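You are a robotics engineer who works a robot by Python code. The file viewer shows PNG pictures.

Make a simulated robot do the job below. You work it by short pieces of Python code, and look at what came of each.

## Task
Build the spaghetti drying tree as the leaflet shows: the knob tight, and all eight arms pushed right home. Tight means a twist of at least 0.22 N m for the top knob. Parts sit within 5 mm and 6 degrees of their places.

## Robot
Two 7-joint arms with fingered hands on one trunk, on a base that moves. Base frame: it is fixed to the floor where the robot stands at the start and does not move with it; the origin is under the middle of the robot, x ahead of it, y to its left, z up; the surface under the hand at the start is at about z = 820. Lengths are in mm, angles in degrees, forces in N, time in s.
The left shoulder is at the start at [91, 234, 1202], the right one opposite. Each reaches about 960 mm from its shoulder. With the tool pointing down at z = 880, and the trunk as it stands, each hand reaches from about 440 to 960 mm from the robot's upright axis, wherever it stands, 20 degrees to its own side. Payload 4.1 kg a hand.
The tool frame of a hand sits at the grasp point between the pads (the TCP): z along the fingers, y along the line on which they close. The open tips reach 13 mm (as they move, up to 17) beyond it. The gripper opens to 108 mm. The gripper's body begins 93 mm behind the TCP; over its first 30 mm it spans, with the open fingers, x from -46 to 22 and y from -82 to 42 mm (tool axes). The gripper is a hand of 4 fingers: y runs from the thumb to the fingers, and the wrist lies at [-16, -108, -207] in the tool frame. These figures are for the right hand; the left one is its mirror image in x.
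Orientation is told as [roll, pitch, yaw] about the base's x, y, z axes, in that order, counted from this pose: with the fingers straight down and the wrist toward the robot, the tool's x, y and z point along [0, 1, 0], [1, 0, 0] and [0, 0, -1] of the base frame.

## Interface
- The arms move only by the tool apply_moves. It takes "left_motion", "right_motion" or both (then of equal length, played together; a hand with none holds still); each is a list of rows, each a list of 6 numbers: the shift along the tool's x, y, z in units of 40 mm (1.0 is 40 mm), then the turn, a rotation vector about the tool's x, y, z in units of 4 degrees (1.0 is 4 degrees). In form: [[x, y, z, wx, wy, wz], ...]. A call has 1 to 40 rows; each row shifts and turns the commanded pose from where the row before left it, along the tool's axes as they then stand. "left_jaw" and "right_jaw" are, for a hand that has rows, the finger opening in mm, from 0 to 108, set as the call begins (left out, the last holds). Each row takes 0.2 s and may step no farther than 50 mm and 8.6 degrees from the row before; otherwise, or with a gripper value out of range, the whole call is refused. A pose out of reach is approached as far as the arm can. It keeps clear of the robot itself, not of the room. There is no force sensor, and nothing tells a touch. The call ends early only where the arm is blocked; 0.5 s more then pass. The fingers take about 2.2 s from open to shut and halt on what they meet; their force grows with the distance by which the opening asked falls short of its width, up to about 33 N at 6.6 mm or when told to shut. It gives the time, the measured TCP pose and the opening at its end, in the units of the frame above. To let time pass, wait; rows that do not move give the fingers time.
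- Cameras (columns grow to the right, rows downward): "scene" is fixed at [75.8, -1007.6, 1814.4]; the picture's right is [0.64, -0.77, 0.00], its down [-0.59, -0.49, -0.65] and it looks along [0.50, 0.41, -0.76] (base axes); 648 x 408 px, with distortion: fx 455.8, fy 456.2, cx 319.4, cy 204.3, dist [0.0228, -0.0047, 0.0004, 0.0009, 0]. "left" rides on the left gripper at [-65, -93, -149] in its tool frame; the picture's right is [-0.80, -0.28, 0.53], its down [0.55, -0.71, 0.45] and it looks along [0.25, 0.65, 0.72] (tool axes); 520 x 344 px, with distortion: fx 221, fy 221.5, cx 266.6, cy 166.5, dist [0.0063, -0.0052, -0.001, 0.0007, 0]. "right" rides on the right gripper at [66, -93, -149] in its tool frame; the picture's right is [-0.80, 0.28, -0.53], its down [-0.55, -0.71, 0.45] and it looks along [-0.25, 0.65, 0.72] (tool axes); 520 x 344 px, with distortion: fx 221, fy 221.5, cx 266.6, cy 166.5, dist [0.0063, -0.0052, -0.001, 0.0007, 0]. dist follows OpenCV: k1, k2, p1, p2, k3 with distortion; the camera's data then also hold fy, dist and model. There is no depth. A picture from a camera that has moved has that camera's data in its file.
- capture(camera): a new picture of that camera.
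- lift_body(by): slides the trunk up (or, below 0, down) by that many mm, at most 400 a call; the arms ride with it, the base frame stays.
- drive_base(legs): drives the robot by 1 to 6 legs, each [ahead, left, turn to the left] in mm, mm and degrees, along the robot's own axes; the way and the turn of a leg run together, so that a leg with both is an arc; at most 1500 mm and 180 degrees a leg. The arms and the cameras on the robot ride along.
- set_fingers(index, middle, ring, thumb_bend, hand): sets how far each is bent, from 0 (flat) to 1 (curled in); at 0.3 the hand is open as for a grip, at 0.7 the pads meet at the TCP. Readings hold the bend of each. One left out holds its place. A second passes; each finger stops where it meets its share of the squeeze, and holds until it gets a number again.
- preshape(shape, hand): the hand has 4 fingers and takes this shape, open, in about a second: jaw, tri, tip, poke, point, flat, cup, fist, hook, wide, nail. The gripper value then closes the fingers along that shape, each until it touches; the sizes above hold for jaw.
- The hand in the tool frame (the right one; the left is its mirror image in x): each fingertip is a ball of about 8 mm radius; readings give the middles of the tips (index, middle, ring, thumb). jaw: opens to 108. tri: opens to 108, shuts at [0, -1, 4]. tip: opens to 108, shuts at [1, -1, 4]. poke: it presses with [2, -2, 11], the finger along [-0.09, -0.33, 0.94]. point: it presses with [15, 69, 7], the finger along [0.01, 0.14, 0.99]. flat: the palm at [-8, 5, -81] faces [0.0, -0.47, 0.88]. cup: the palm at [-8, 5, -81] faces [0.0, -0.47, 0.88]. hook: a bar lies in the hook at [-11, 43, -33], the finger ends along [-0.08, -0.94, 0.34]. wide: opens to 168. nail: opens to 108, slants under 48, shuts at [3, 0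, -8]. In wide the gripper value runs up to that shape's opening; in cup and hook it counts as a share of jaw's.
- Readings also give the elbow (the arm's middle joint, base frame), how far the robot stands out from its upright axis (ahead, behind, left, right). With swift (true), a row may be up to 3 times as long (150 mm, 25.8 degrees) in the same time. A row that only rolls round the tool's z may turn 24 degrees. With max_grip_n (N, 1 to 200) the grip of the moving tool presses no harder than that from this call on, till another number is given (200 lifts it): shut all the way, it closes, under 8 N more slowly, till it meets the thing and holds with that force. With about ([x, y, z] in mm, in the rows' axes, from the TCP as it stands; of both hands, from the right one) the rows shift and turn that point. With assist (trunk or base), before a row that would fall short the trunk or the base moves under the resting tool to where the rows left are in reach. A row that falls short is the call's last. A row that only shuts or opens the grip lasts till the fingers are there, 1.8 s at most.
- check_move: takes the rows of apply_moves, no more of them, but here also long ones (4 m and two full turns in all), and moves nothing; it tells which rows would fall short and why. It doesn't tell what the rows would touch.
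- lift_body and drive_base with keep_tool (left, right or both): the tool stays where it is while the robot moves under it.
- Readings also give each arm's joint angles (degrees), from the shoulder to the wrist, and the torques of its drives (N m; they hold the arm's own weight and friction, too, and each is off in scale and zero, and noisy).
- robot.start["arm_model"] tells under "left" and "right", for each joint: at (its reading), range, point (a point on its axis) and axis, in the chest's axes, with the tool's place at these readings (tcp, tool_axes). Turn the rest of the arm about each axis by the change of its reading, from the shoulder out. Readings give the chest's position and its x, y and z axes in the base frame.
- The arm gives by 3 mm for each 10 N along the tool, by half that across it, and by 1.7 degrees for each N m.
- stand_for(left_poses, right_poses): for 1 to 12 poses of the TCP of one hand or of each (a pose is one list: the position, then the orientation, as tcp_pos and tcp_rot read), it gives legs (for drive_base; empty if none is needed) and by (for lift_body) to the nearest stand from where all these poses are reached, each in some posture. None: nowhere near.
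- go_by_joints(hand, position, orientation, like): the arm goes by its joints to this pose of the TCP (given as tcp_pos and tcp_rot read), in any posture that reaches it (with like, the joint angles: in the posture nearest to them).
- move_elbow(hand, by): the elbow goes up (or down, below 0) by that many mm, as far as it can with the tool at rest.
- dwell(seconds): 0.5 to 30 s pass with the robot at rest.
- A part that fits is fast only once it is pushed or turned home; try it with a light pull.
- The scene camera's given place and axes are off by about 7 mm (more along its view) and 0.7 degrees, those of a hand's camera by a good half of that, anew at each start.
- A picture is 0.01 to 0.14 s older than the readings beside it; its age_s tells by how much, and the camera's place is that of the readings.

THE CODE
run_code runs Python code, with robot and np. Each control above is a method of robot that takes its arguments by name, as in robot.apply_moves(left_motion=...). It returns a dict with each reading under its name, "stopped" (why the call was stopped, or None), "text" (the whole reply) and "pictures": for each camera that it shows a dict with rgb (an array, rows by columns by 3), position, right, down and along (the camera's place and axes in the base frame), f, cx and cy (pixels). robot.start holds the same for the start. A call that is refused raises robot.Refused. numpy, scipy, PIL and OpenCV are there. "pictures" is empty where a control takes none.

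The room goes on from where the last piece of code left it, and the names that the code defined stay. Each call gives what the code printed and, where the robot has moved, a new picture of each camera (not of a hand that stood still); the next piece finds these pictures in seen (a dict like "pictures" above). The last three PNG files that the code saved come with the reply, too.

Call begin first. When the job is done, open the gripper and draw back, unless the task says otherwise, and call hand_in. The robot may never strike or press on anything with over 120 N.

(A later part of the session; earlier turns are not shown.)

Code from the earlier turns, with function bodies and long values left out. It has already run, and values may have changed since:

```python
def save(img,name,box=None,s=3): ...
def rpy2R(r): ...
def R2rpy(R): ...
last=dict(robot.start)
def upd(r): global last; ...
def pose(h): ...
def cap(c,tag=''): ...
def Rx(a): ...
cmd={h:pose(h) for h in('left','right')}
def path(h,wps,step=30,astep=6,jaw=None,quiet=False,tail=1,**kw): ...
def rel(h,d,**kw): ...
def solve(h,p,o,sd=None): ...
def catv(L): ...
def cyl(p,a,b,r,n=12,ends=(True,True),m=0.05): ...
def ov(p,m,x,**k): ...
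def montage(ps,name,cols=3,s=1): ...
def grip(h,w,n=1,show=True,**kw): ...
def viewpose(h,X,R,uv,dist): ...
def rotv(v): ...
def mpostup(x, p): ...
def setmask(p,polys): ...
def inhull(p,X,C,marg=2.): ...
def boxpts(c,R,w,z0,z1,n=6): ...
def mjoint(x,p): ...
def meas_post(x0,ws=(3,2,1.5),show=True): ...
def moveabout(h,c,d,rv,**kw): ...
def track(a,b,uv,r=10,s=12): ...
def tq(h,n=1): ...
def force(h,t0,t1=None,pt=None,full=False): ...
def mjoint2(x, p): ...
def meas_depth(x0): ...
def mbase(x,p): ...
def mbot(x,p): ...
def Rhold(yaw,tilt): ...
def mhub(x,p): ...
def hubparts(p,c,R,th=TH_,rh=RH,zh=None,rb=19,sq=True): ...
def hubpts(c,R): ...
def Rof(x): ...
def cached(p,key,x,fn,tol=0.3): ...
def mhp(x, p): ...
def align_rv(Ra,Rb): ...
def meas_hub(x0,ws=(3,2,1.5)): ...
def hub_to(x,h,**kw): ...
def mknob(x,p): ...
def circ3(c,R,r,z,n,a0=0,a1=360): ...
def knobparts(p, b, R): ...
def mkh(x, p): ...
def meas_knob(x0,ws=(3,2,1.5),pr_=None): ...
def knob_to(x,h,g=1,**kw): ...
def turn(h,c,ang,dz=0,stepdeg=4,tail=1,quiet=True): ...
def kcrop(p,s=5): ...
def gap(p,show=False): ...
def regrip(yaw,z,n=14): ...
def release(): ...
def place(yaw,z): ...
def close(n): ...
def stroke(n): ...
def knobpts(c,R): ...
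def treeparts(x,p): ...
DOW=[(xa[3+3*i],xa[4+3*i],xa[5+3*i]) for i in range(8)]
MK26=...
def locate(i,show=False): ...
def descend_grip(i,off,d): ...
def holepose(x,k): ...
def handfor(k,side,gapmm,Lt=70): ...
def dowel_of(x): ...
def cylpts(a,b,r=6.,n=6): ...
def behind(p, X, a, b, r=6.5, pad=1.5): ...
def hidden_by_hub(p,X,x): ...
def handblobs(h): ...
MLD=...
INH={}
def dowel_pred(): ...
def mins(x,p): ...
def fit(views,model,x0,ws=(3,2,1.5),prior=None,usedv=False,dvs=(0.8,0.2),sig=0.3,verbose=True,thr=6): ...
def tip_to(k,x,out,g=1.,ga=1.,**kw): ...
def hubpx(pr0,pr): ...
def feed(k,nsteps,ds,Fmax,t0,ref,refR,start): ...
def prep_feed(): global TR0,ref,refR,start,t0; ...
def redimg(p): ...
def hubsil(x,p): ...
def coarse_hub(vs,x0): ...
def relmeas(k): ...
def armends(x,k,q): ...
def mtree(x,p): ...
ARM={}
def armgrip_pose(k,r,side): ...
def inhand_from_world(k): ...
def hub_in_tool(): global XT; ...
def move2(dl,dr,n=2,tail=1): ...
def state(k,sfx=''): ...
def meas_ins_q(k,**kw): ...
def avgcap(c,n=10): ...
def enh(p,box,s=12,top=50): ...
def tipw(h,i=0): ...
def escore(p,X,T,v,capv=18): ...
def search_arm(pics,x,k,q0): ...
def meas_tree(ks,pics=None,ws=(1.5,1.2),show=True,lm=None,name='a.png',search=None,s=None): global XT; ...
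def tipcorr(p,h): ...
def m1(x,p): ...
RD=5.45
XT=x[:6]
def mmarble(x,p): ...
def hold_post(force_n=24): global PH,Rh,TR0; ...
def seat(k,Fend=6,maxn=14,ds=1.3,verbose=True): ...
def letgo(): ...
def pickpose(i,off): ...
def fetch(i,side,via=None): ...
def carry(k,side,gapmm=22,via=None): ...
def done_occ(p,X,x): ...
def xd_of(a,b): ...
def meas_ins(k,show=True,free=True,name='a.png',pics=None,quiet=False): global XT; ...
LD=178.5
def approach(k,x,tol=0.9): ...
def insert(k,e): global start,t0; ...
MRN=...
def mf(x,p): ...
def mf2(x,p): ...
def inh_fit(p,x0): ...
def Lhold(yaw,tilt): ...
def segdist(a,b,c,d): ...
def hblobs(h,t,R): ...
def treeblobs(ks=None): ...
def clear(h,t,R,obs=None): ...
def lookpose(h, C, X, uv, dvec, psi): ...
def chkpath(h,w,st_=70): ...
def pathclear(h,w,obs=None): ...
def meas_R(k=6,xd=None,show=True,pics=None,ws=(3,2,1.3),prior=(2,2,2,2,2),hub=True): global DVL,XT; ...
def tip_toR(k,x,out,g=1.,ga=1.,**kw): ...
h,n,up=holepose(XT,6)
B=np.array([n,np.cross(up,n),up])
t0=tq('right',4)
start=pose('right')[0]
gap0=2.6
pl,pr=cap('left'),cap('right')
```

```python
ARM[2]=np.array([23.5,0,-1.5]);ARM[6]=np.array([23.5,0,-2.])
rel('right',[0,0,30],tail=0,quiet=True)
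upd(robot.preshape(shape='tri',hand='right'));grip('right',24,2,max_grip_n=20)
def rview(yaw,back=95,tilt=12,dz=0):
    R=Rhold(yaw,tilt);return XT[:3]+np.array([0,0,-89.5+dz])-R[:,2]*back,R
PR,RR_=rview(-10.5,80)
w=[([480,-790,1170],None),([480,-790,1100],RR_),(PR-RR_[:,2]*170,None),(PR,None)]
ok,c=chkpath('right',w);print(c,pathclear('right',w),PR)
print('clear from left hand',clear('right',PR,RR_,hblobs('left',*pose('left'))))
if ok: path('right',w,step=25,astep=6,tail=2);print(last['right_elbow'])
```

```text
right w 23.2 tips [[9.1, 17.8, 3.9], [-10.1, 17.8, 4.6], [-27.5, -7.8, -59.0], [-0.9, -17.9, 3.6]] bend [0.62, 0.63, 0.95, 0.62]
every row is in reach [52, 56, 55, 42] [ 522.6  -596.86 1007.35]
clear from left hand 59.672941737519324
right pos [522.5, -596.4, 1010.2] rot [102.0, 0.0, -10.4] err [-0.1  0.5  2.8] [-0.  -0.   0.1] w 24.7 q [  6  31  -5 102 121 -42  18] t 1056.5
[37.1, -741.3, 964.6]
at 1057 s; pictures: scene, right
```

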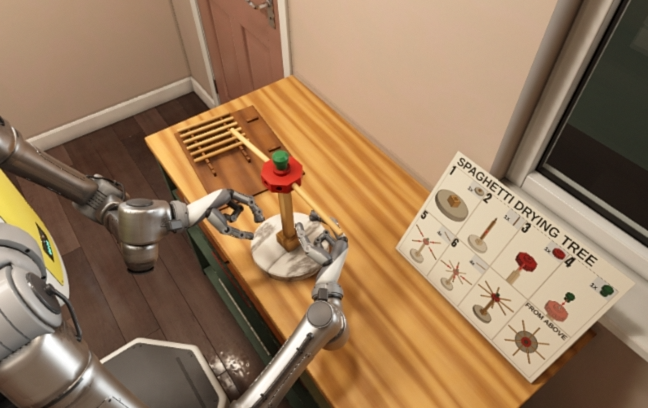

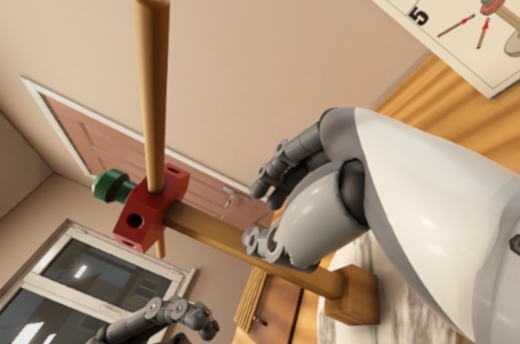

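```python
w=[([430,-440,1090],None),([500,-410,1190],None),([620,-370,1250],None)]
ok,c=chkpath('left',w);print(c,pathclear('left',w))
if ok:
    path('left',w,step=25,tail=1)
    r=upd(robot.move_elbow(hand='left',by=300));print(last['left_elbow'])
    w=[([650,-270,1220],[0,0,-70])]
    ok,c=chkpath('left',w);print(c,pathclear('left',w))
    if ok: path('left',w,step=25,astep=6,tail=1);print(last['left_elbow'])
def pickpose(i,off):
    c=np.r_[DOW[i][:2],850.0];R=rpy2R([0,0,DOW[i][2]-90]);return c+R[:,0]*off,R
for k,side in((0,1),(4,-1),(4,1),(1,1),(3,1),(3,-1),(5,-1),(5,1),(7,1),(7,-1)):
    out=[]
    for g in(22,-25):
        P,R=handfor(k,side,g);s_=solve('left',P,R);out.append((round(s_[0],1),np.round(s_[1]).astype(int).tolist()))
    print(k,side,np.round(R2rpy(R)[2]),P.round(0),out)
```

```text
every row is in reach [40, 49, 75]
left pos [617.9, -370.2, 1251.0] rot [-47.2, -12.8, 16.2] err [-2.1 -0.2  1. ] [-0.2  0.  -0.2] w 26.5 q [  46   17  -26  134    4 -106   89] t 1060.5
[485.4, 86.4, 1355.6]
every row is in reach [116]
left pos [651.1, -272.4, 1221.4] rot [0.0, 0.0, -70.1] err [ 1.1 -2.4  1.4] [ 0.   0.  -0.1] w 26.5 q [109  74 -96 114 112 -43   2] t 1066.6
[426.4, 115.8, 1471.7]
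0 1 -102.0 [ 622. -537. 1103.] [(np.float64(49.4), [92, 26, -76, 68, 114, -57, -34]), (np.float64(54.5), [90, 32, -75, 83, 107, -54, -22])]
4 -1 -102.0 [ 451. -502. 1106.] [(np.float64(15.0), [74, 35, -63, 129, 74, -65, 21]), (np.float64(22.7), [75, 35, -62, 121, 79, -64, 12])]
4 1 78.0 [ 451. -502. 1106.] [(np.float64(22.5), [125, 7, -112, 80, -52, 93, -11]), (np.float64(20.4), [123, 6, -114, 72, -53, 95, -17])]
1 1 -57.0 [ 609. -472. 1103.] [(np.float64(37.3), [70, 39, -58, 107, 60, -71, 37]), (np.float64(33.3), [71, 37, -60, 111, 57, -73, 43])]
3 1 33.0 [ 489. -447. 1105.] [(np.float64(32.2), [123, 24, -107, 106, -85, 83, -35]), (np.float64(31.6), [122, 21, -107, 96, -84, 83, -41])]
3 -1 -147.0 [ 489. -447. 1105.] [(np.float64(42.0), [81, 42, -74, 93, -56, 73, 107]), (np.float64(40.7), [84, 37, -77, 83, -53, 74, 103])]
5 -1 -57.0 [ 464. -568. 1105.] [(np.float64(26.1), [85, 19, -74, 118, 50, -80, 75]), (np.float64(26.0), [81, 24, -71, 118, 50, -79, 68])]
5 1 123.0 [ 464. -568. 1105.] [(np.float64(6.2), [115, -9, -120, 37, -27, 109, 11]), (np.float64(6.0), [114, -5, -121, 38, -30, 109, 7])]
7 1 -147.0 [ 585. -593. 1104.] [(np.float64(-23.5), [93, -5, -36, 24, 91, -98, -84]), (np.float64(26.8), [93, 8, -63, 45, 120, -88, -76])]
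7 -1 33.0 [ 585. -593. 1104.] [(np.float64(18.9), [109, -4, -98, 55, 87, -92, 126]), (np.float64(27.1), [115, 4, -103, 75, 94, -88, 136])]
at 1067 s; pictures: scene, left
```

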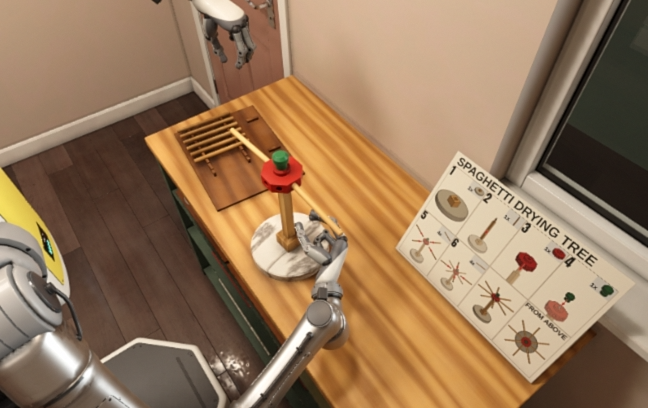

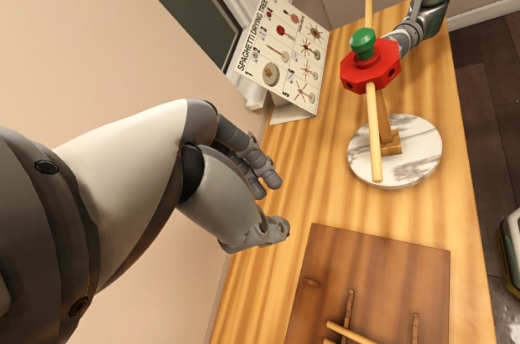

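```python
GN=12
ok=fetch(2,1);print(ok)
pl=cap('left');save(pl['rgb'],'a.png',(150,100,450,330),4)
```

```text
left pos [635.8, -129.8, 883.4] rot [0.3, -0.1, -110.7] err [-2.3 -2.   0.4] [-0.2 -0.2 -0.3] w 26.5 q [ 67  67 -88  93 129 -49 -81] t 1071.0
dowel 2 offset [ 0.61 -3.6  -0.74 -0.06]
down: off in tool [ 1.24 -4.5  -2.74] sh -7.9 F [ 1.62  3.   -4.35] [ -8.5  18.9   4.7   9.3  18.6   4.2  -0.3 -17.3   2.9]
left w 11.5 tips [[-8.8, 10.6, 3.2], [8.6, 10.5, 3.2], [28.0, -4.1, -71.1], [0.6, -11.5, 2.3]] bend [0.69, 0.69, 1.0, 0.66]
lifted 10.6 [ -9.4  12.4   4.1   8.8  11.7   3.1  -0.8 -11.2   2.1]
True
at 1080 s; pictures: scene, left, a.png
```

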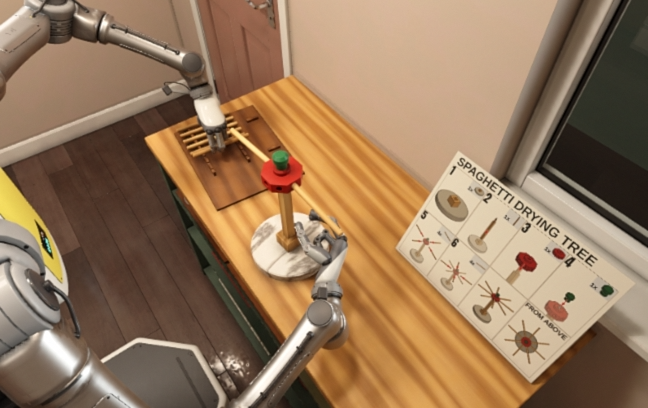

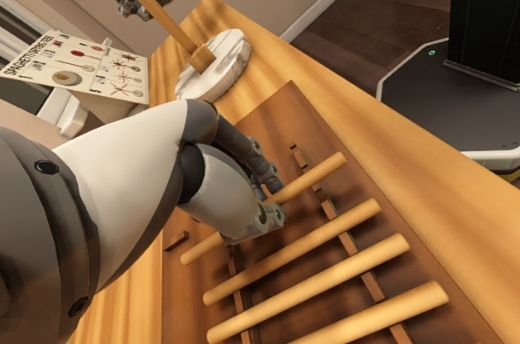

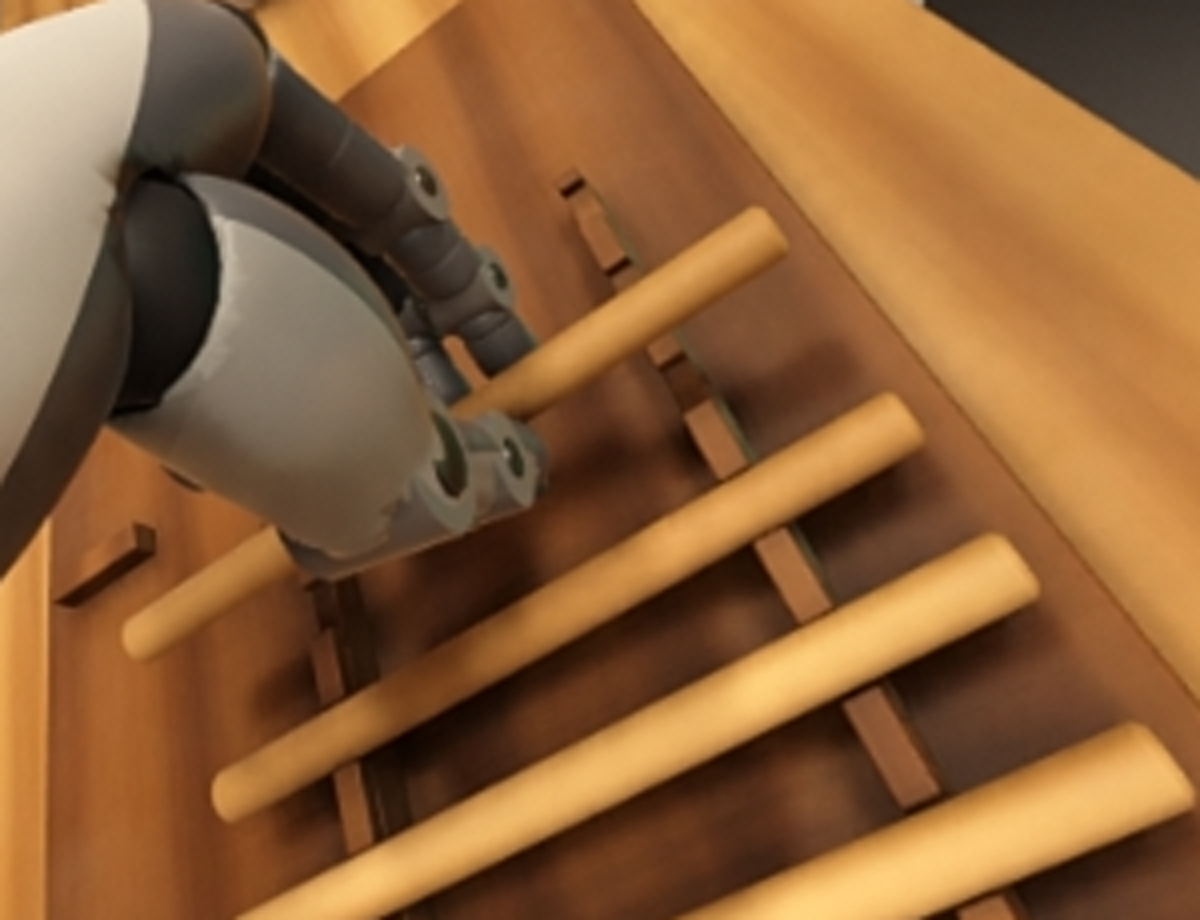

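```python
def inhL(side,p=None,show=True,z0=None):
    p=p or cap('left');setmask(p,[MLD]);t,R=p['tcp'];tp=np.array(last['left_fingertips']);ym=((tp[0,1]+tp[1,1])/2+tp[3,1])/2;yaw=np.degrees((tp[1,1]-tp[0,1])/(tp[1,0]-tp[0,0]))
    def m(x,p):
        c=t+R@x[:3];d=R@(np.array([1,np.radians(x[3]),np.radians(x[4])]));d/=np.linalg.norm(d);return catv(cyl(p,c-d*(LD/2-20*side),c+d*(LD/2+20*side),RD-.1,36,m=0.015))
    G=[np.array([0,ym,z,0,a]) for z in np.arange(-9,8,1.) for a in np.arange(-6,6.1,1)];x0=max(G,key=lambda x:escore(p,*m(x,p)))
    x,sd=fit([p],m,x0,ws=(2.5,2,1.5),prior=[2,.1,2,.3,1.5],thr=4,verbose=False)
    print('in hand x,y,z,yaw,pitch',x[:5].round(1),fit.q,'tips z',tp[[0,1,3],2],'w',last['left_grip_width'])
    if show: montage([ov(p,m,x[:5],s=4)],'a.png',1)
    d=np.array([1,np.radians(x[3]),np.radians(x[4])]);d/=np.linalg.norm(d);INH['d']=d*side;INH['tip']=x[:3]-side*d*(LD/2-20)
    return x[:5]
x=inhL(1)
```

```text
in hand x,y,z,yaw,pitch [-0.   0.4 -0.7  0.2  1.1] [(30, 0.21)] tips z [4.1 3.1 2.1] w 10.6
at 1080 s; pictures: a.png
```

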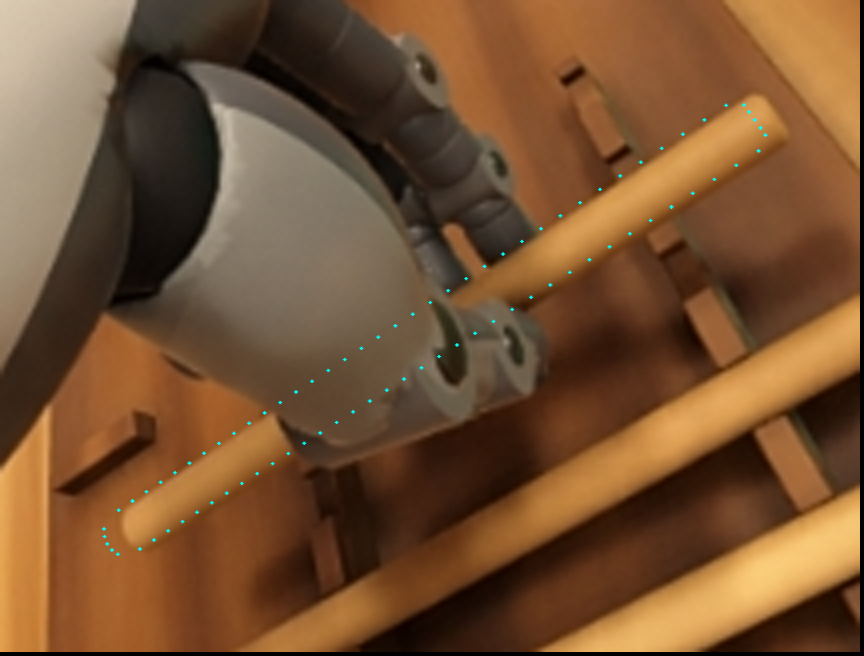

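```python
def inhL(side,p=None,show=True,tp=None):
    p=p or cap('left');setmask(p,[MLD]);t,R=p['tcp'];tp=np.array(last['left_fingertips']) if tp is None else tp;ym=((tp[0,1]+tp[1,1])/2+tp[3,1])/2
    p.pop('dv',None)
    def m(x,p):
        c=t+R@x[:3];d=R@(np.array([1,np.radians(x[3]),np.radians(x[4])]));d/=np.linalg.norm(d);return catv(cyl(p,c-d*(LD/2-20*side),c+d*(LD/2+20*side),RD-.25,36,m=0.015))
    G=[np.array([0,ym,z,0,a]) for z in np.arange(-9,8,1.) for a in np.arange(-6,6.1,1)];x0=max(G,key=lambda x:escore(p,*m(x,p)))
    def es(x):
        X,T,v=m(x,p);v=v.copy();v[:72]=False;return escore(p,X,T,v)
    x0=max([x0+[dx,0,0,0,0] for dx in np.arange(-9,9,.5)],key=es)
    G=[x0+[0,0,z,0,a] for z in np.arange(-2,2.1,.4) for a in np.arange(-2,2.1,.4)];x0=max(G,key=lambda x:escore(p,*m(x,p)))
    x,sd=fit([p],m,x0,ws=(2,1.5,1.3),prior=[2,.1,2,.3,1.5],thr=4,verbose=False)
    print('in hand x,y,z,yaw,pitch',x[:5].round(1),fit.q,'tips z',tp[[0,1,3],2],'w',last['left_grip_width'])
    if show: montage([ov(p,m,x[:5],s=4)],'a.png',1)
    d=np.array([1,np.radians(x[3]),np.radians(x[4])]);d/=np.linalg.norm(d);INH['d']=d*side;INH['tip']=x[:3]-side*d*(LD/2-20)
    return x[:5]
x=inhL(1,avgcap('left',4))
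```

```text
in hand x,y,z,yaw,pitch [-3.8  0.5 -0.1  0.6  1.8] [(48, 0.27)] tips z [4.1 3.1 2.1] w 10.6
at 1080 s; pictures: a.png
```

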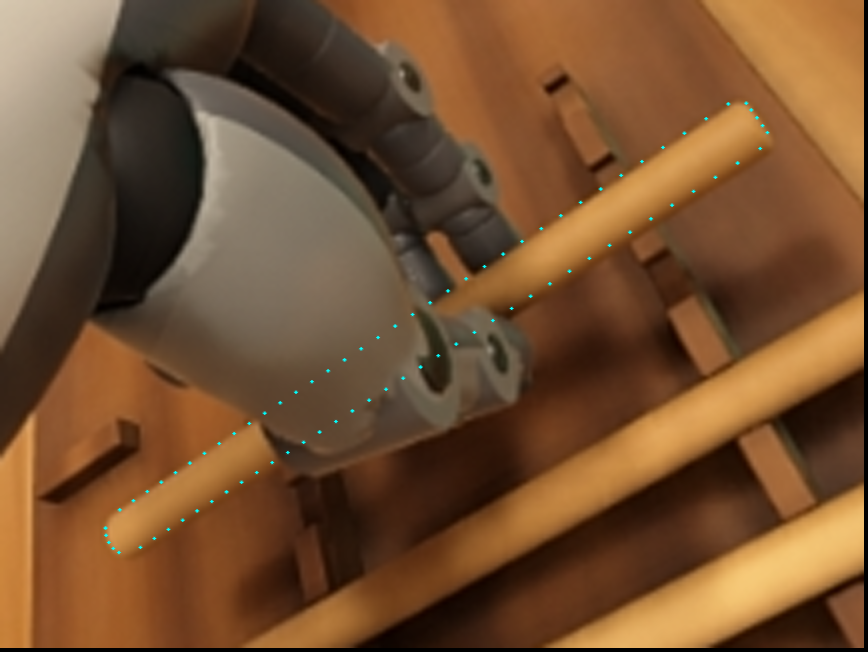

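```python
def carry(k,side,gapmm=22,via=None,roll=0):
    h,n,up=holepose(XT,k);R=rpy2R([0,0,XT[5]+45*k-90*side])@Rx(roll);P=h+n*gapmm-R@INH['tip']
    p0,R0_=cmd['left'];w=[(np.r_[p0[:2],1000],None),([665,-230,1205],[0,0,-85])]+(via or [])+[(np.r_[(P+n*8)[:2],1205],R),(P+n*8+[0,0,30],None),(P,R)]
    ok,c=chkpath('left',w);print(c,'clear',pathclear('left',w),'from right',round(clear('left',P,R,hblobs('right',*pose('right')))))
    if not ok: return False
    r=path('left',w,step=22,astep=4,tail=2);print('w',last['left_grip_width'],last['left_fingertips']);return not r.get('stopped')
MRH=[(520,170),(355,101),(323,104),(272,148),(246,186),(250,202),(272,208),(262,220),(240,224),(240,250),(270,268),(315,276),(370,239),(418,307),(467,344),(520,344)]
if carry(0,1):
    x=inhL(1,show=False)
    x,e,ang=meas_ins(0)
```

```text
every row is in reach clear [146, 120, 100, 79, 70] from right 113
left pos [670.8, -549.8, 1101.2] rot [0.1, 0.1, -101.6] err [-0.2 -2.1  3.1] [ 0.1 -0.1  0. ] w 11.2 q [ 96  27 -83  68 122 -53 -36] t 1089.0
w 11.2 [[-9.6, 11.2, 3.8], [8.8, 11.7, 3.1], [28.0, -4.1, -71.1], [-0.8, -12.5, 2.6]]
in hand x,y,z,yaw,pitch [-2.2 -0.5  0.1  0.   2.6] [(35, 0.12)] tips z [3.8 3.1 2.6] w 11.2
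hub [ 534.6 -520.1 1115.2    0.1   -0.3  -11.1] | tip (out,side,up) [25.8 -2.  -1.2] ang [ 0.3 -0.7] | in hand [-71.3  -0.4  -1.1] [ 1.   -0.01  0.01] [(53, 0.17), (93, 0.15)] [(39, 0.23), (48, 0.12)]
at 1089 s; pictures: scene, left, a.png
```

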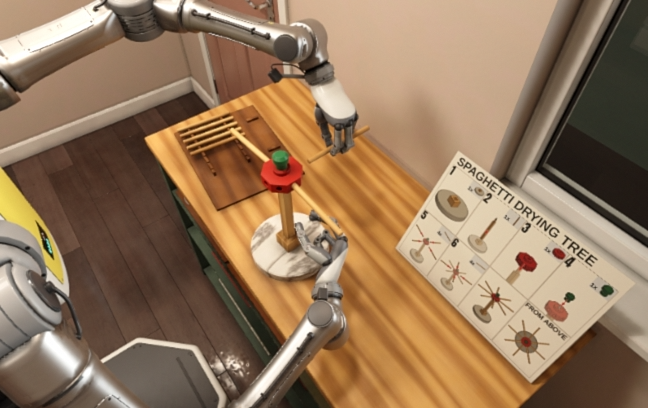

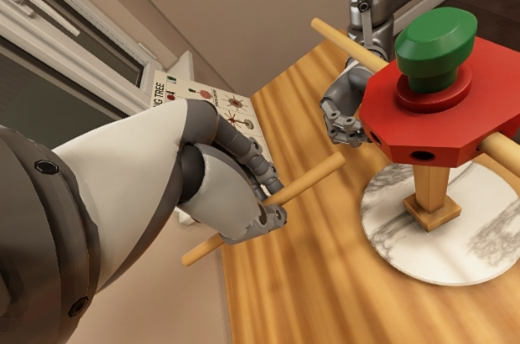

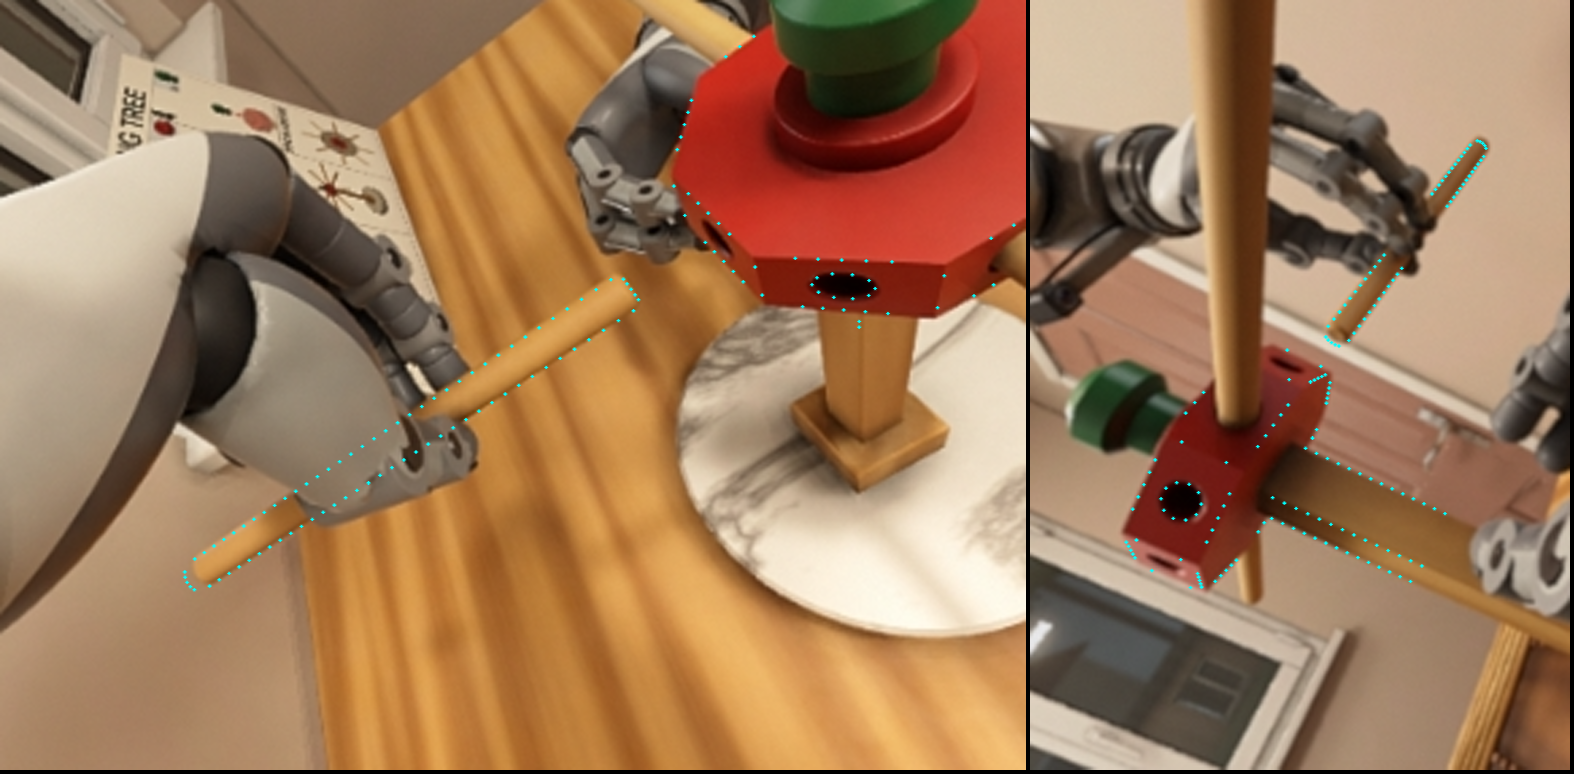

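```python
x,e,ang=approach(0,x,tol=0.8)
```

```text
hub [ 534.5 -520.5 1114.5    0.1   -0.1  -11.2] | tip (out,side,up) [ 9.6  0.1 -1. ] ang [-0.5 -0.6] | in hand [-71.4   1.2   0.7] [ 1.   -0.01  0.02] [(57, 0.15), (86, 0.13)] [(32, 0.13), (47, 0.13)]
hub [ 534.8 -520.6 1114.6   -0.    -0.   -11. ] | tip (out,side,up) [ 3.4 -0.1 -0.3] ang [-1.1 -0.1] | in hand [-71.2   1.4   0.5] [ 1.   -0.    0.02] [(54, 0.12), (91, 0.14)] [(30, 0.24), (48, 0.08)]
at 1092 s; pictures: scene, left, a.png
```

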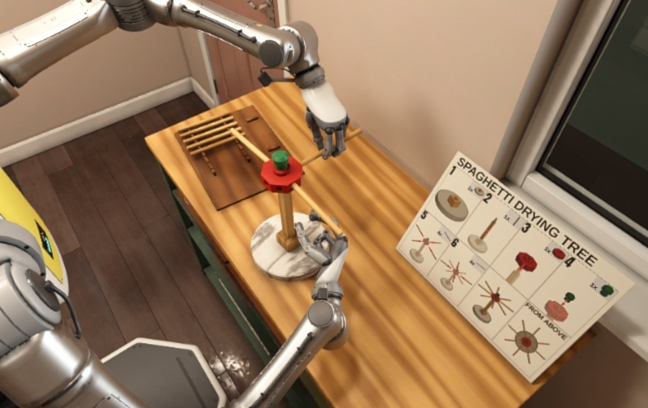

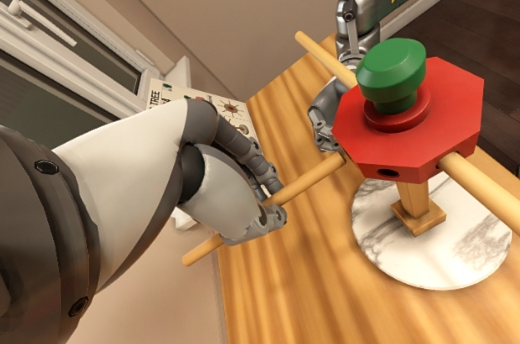

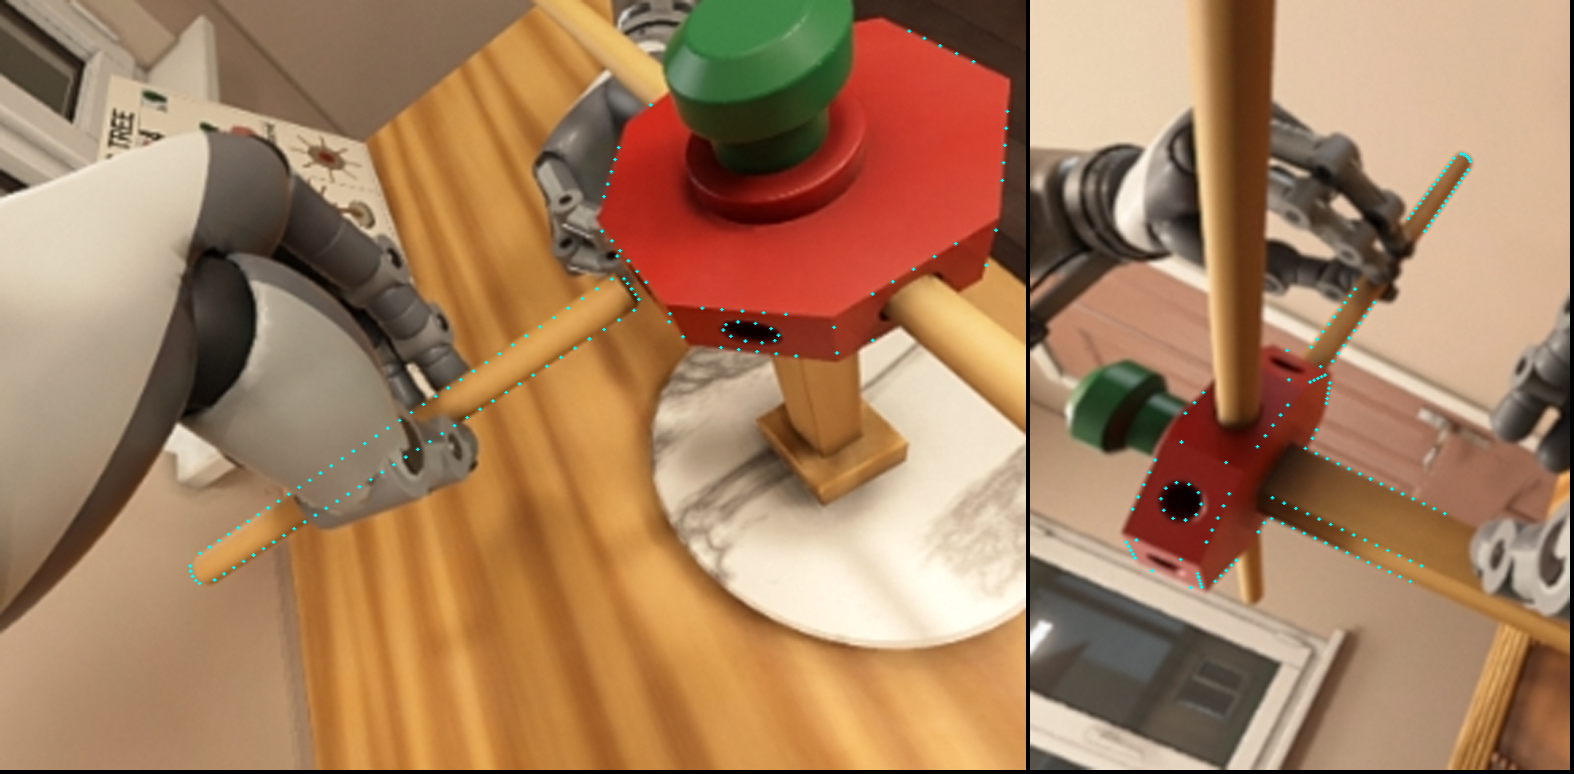

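```python
def feed(k,e,upto=40,fresh=True,Fend=3.0):
    global t0,start,gap0
    h,n,up=holepose(XT,k);B=np.array([n,np.cross(up,n),up]);out=[]
    if fresh: t0=tq('left',4);start=pose('left')[0];gap0=e[0]
    dep=(start-pose('left')[0])@n-gap0;F=B@force('left',t0)
    for i in range(30):
        ds=2 if dep<5 or dep>19 else 3.5
        lat=-0.15*np.clip(F[1],-5,5)*B[1]*(abs(F[1])>1.8)-0.2*np.clip(F[2],-5,5)*B[2]*(abs(F[2])>2.2)
        rel('left',-n*ds+lat*(dep>5),step=1 if ds==2 else 1.8,tail=1,quiet=True);F=B@force('left',t0,tq('left',2));dd=B@(pose('left')[0]-start);dep=-dd[0]-gap0
        out.append('%.1f [%.1f %.1f] F %.1f %.1f %.1f w %.1f'%(dep,dd[1],dd[2],*F,last['left_grip_width']))
        if F[0]<-Fend or np.abs(F[1:]).max()>6 or dep>upto or last['left_grip_width']<6.5: break
    print('\n'.join(out));return dep,F
def look2():
    pl,pr=cap('left'),cap('right');montage([pl['rgb'][20:330,110:520],pr['rgb'][20:330,20:300]],'a.png',2,2.2);return pl,pr
dep,F=feed(0,e);pl,pr=look2()
```

```text
0.3 [0.4 -0.7] F 0.1 0.6 0.1 w 11.9
2.1 [-0.9 -0.8] F 0.1 0.2 -0.2 w 12.7
5.3 [-0.5 -1.8] F -0.3 0.7 1.0 w 12.7
7.3 [-0.3 -1.9] F -0.4 0.9 0.7 w 12.4
10.6 [0.4 -0.8] F 0.3 0.6 0.1 w 12.3
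13.6 [-0.6 -1.4] F 0.5 0.1 -0.7 w 12.2
16.9 [0.0 -2.1] F 0.1 0.3 -0.1 w 11.7
19.9 [0.7 0.0] F 0.0 0.6 0.1 w 11.7
22.3 [0.3 -0.1] F -0.0 0.4 -0.6 w 11.7
24.1 [-0.3 -1.0] F -0.9 0.8 -0.6 w 11.7
26.7 [-0.2 0.0] F -1.6 0.6 -2.6 w 11.8
27.6 [-1.2 0.6] F -6.1 0.2 -2.7 w 11.6
at 1107 s; pictures: scene, left, a.png
```

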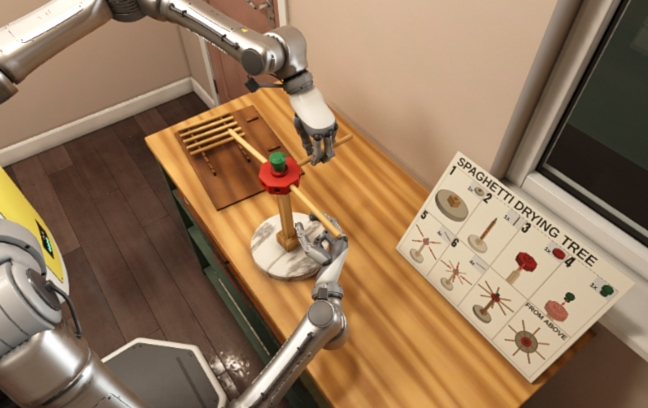

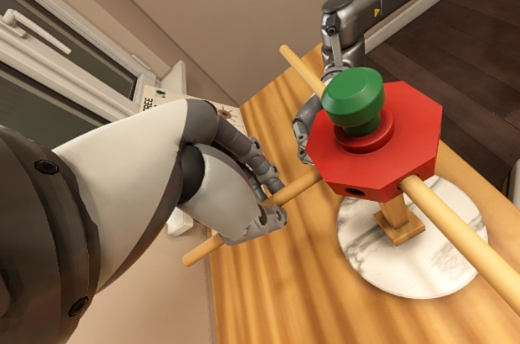

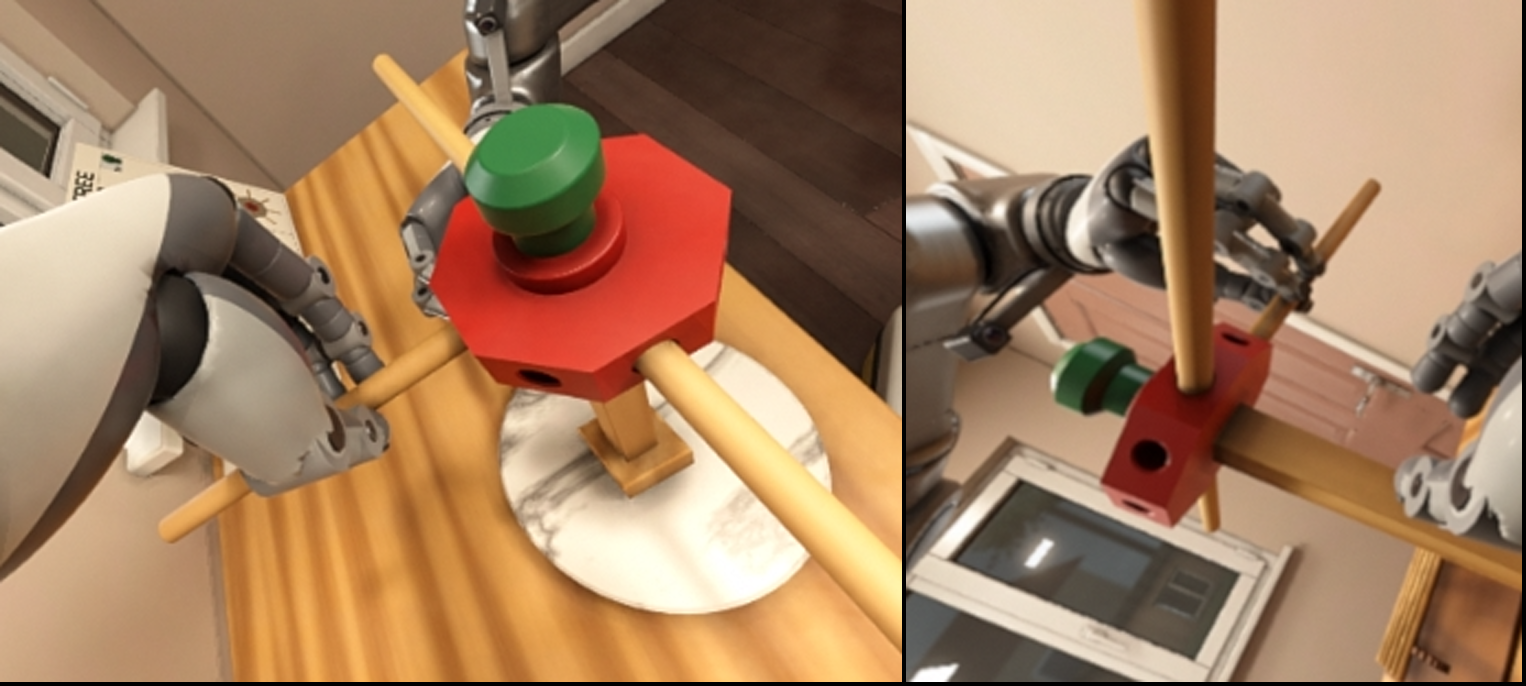

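```python
x,e,ang=meas_ins(0,free=False,show=False,pics=(pl,pr))
letgo();DONE=[2,6,0];ARM[0]=np.array([-e[0],0,-1.3])
rel('left',[0,0,30],tail=2,quiet=True)
x=meas_tree(DONE)
```

```text
hub [ 528.4 -518.8 1115.    -0.5   -1.7  -11. ] | tip (out,side,up) [-21.7  -1.5  -0.3] ang [-0.8 -2. ] | in hand [-71.6   1.    0. ] [ 1.   -0.    0.02] [(46, 0.16), (93, 0.16)] [(23, 0.18), (42, 0.16)]
hub [ 535.1 -520.  1113.1   -0.3    0.3  -10.7] [(146, 0.15), (169, 0.12)]
  arm 2 depth, side deg, up deg [27.9  1.4 -2. ] sd [1.4 0.2 0.2]
  arm 6 depth, side deg, up deg [23.4 -2.2 -3. ] sd [0.4 0.1 0.1]
  arm 0 depth, side deg, up deg [23.7 -2.5 -1.7] sd [0.3 0.1 0.1]
at 1112 s; pictures: scene, left, a.png
```

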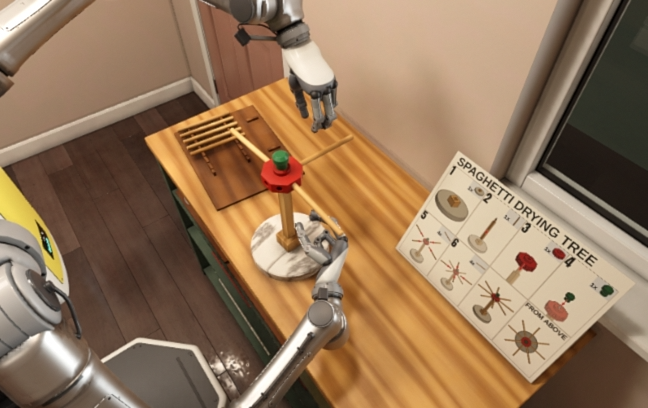

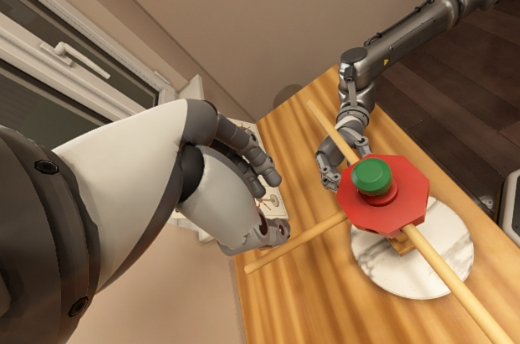

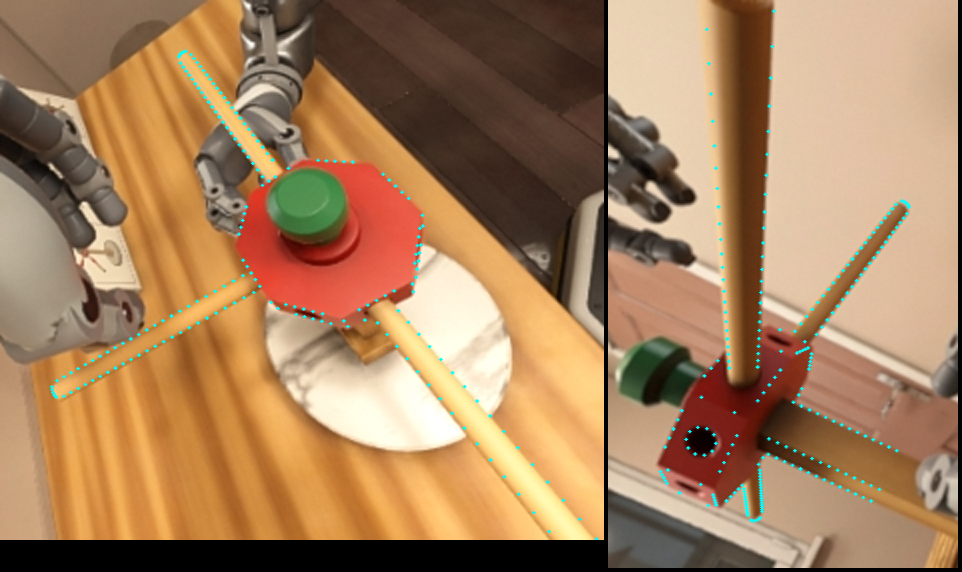

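```python
ARM[2]=np.array([23.5,1,-1.8])
ok=fetch(3,-1);print(ok)
if ok: x=inhL(-1,avgcap('left',3))
```

```text
left pos [685.7, -114.9, 883.4] rot [0.1, -0.2, -110.4] err [-0.8 -2.3  0.4] [-0.2 -0.   0.1] w 26.3 q [ 68  62 -88  77 135 -57 -90] t 1119.3
dowel 3 offset [ 0.39  2.74  1.19 -0.26]
down: off in tool [-1.31  4.28 -1.51] sh 3.6 F [-0.14  0.23  1.21] [ -8.6  18.3   4.2   8.4  18.5   3.9   0.6 -19.1   3.3]
left w 11.0 tips [[-9.2, 10.4, 4.2], [9.7, 11.8, 3.7], [27.2, -4.3, -70.9], [-1.3, -11.7, 2.4]] bend [0.68, 0.68, 1.0, 0.66]
lifted 10.6 [ -9.2  10.4   4.2   9.7  11.8   3.7  -1.3 -11.7   2.4]
True
in hand x,y,z,yaw,pitch [ 0.3 -0.3  2.6 -0.4 -0.8] [(40, 0.32)] tips z [4.2 3.7 2.4] w 10.6
at 1127 s; pictures: scene, left, a.png
```

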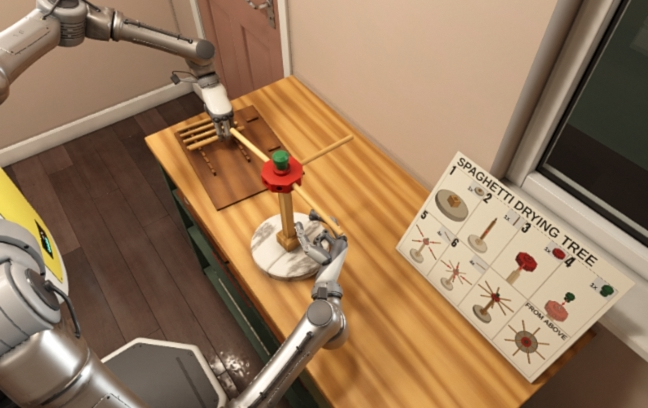

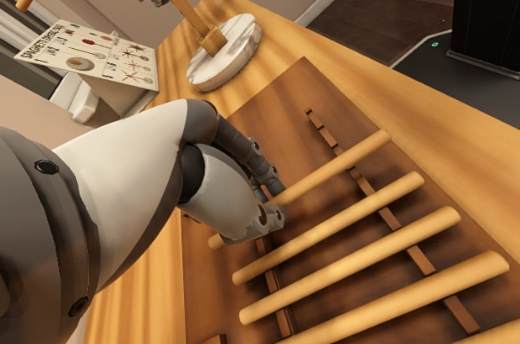

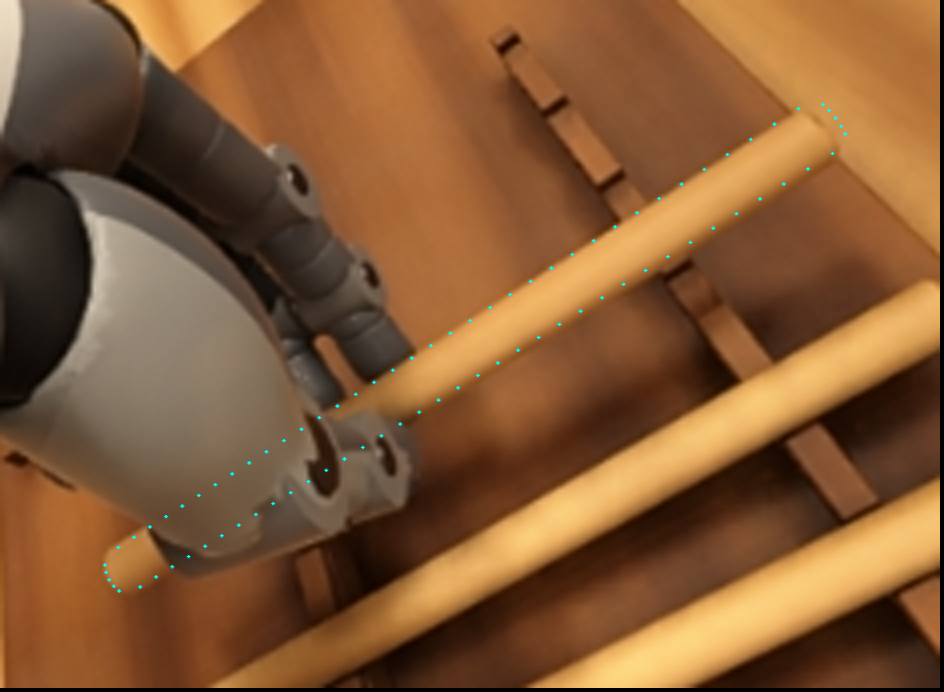

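```python
def regrip(dz):
    t0=tq('left',2)
    rel('left',[0,0,-20],step=5,tail=0,quiet=True);rel('left',[0,0,-4.5],step=2,tail=1,quiet=True);print('F',force('left',t0),pose('left')[0])
    grip('left',16,1,show=False,max_grip_n=8);grip('left',16,1,show=False);z1=pose('left')[0][2]
    rel('left',[0,0,-dz],step=2,tail=2,quiet=True);print('F',force('left',t0),pose('left')[0],np.array(last['left_fingertips'])[[0,1,3]].ravel())
    grip('left',0,1,show=False,max_grip_n=8);grip('left',0,3,max_grip_n=GN)
    rel('left',[0,0,25],step=5,tail=1,quiet=True);print('lifted',last['left_grip_width'],np.array(last['left_fingertips'])[[0,1,3]].ravel())
regrip(3.5)
x=inhL(-1,avgcap('left',3))
```

```text
F [0.15 0.48 1.1 ] [ 688.  -107.9  853.4]
F [ 0.67  1.36 -0.6 ] [ 686.8 -106.5  849.6] [ -8.6  15.    3.8   8.9  15.3   3.7   0.8 -15.1   2.9]
left w 8.8 tips [[-9.5, 10.8, 3.6], [9.0, 10.3, 4.2], [26.6, -4.5, -71.1], [-0.8, -11.2, 3.6]] bend [0.68, 0.68, 1.0, 0.67]
lifted 7.6 [-11.   11.6   3.1   9.   10.3   4.2  -0.8 -11.2   3.6]
in hand x,y,z,yaw,pitch [-1.1 -0.1 -1.9 -0.3 -0.3] [(37, 0.28)] tips z [3.1 4.2 3.6] w 7.6
at 1136 s; pictures: scene, left, a.png
```

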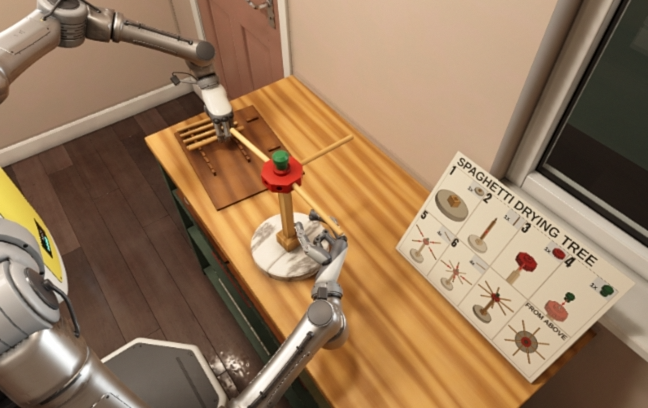

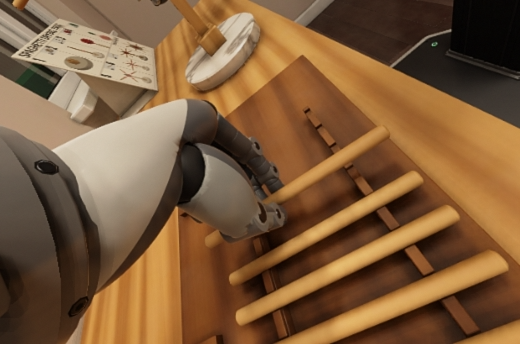

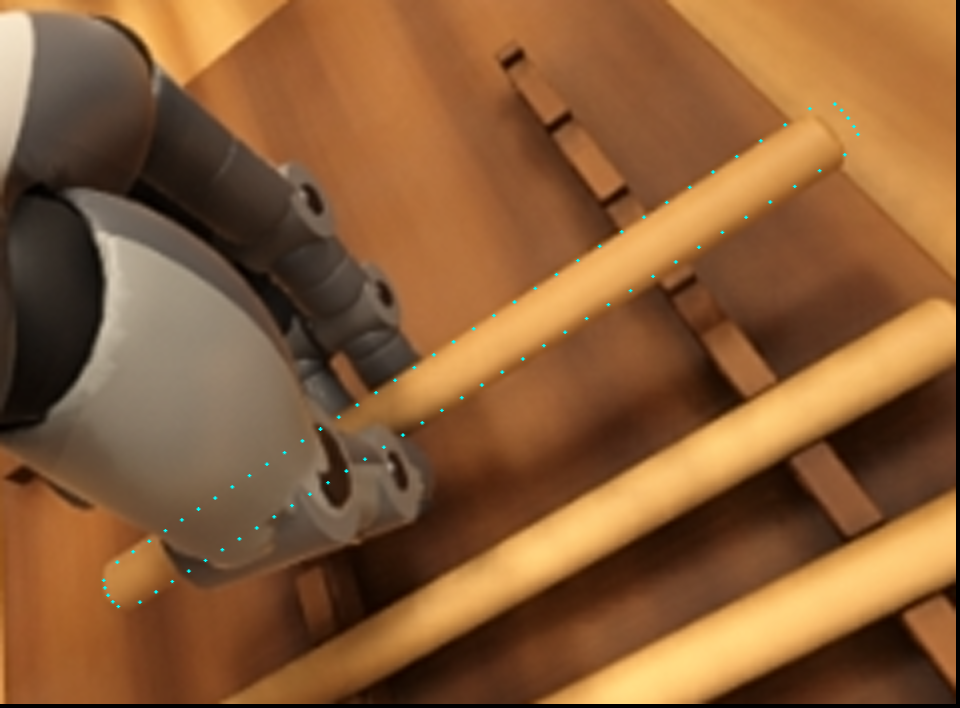

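```python
if carry(4,-1,via=[([520,-420,1205],[0,0,-100])]):
    x=inhL(-1,show=False)
    x,e,ang=meas_ins(4)
```

```text
every row is in reach clear [184, 131, 65, 60, 75, 59] from right 116
left pos [405.4, -496.6, 1099.8] rot [-0.1, -0.3, -100.8] err [ 0.5 -0.7  0.9] [-0.3  0.2 -0.1] w 8.2 q [ 113   40 -109  129   66  -20   43] t 1146.5
w 8.2 [[-9.1, 10.9, 4.1], [9.0, 10.3, 4.2], [26.6, -4.5, -71.1], [-0.8, -11.2, 3.6]]
in hand x,y,z,yaw,pitch [ 4.1 -0.2 -3.5  0.1 -1. ] [(32, 0.09)] tips z [4.1 4.2 3.6] w 8.2
hub [ 535.8 -520.6 1114.7   -0.     0.2  -11. ] | tip (out,side,up) [16.6  0.8 -1.9] ang [-0.2  0.3] | in hand [73.7 -0.2 -1.2] [-1.   -0.01 -0.01] [(83, 0.21), (98, 0.2)] [(41, 0.28), (18, 0.17)]
at 1147 s; pictures: scene, left, a.png
```

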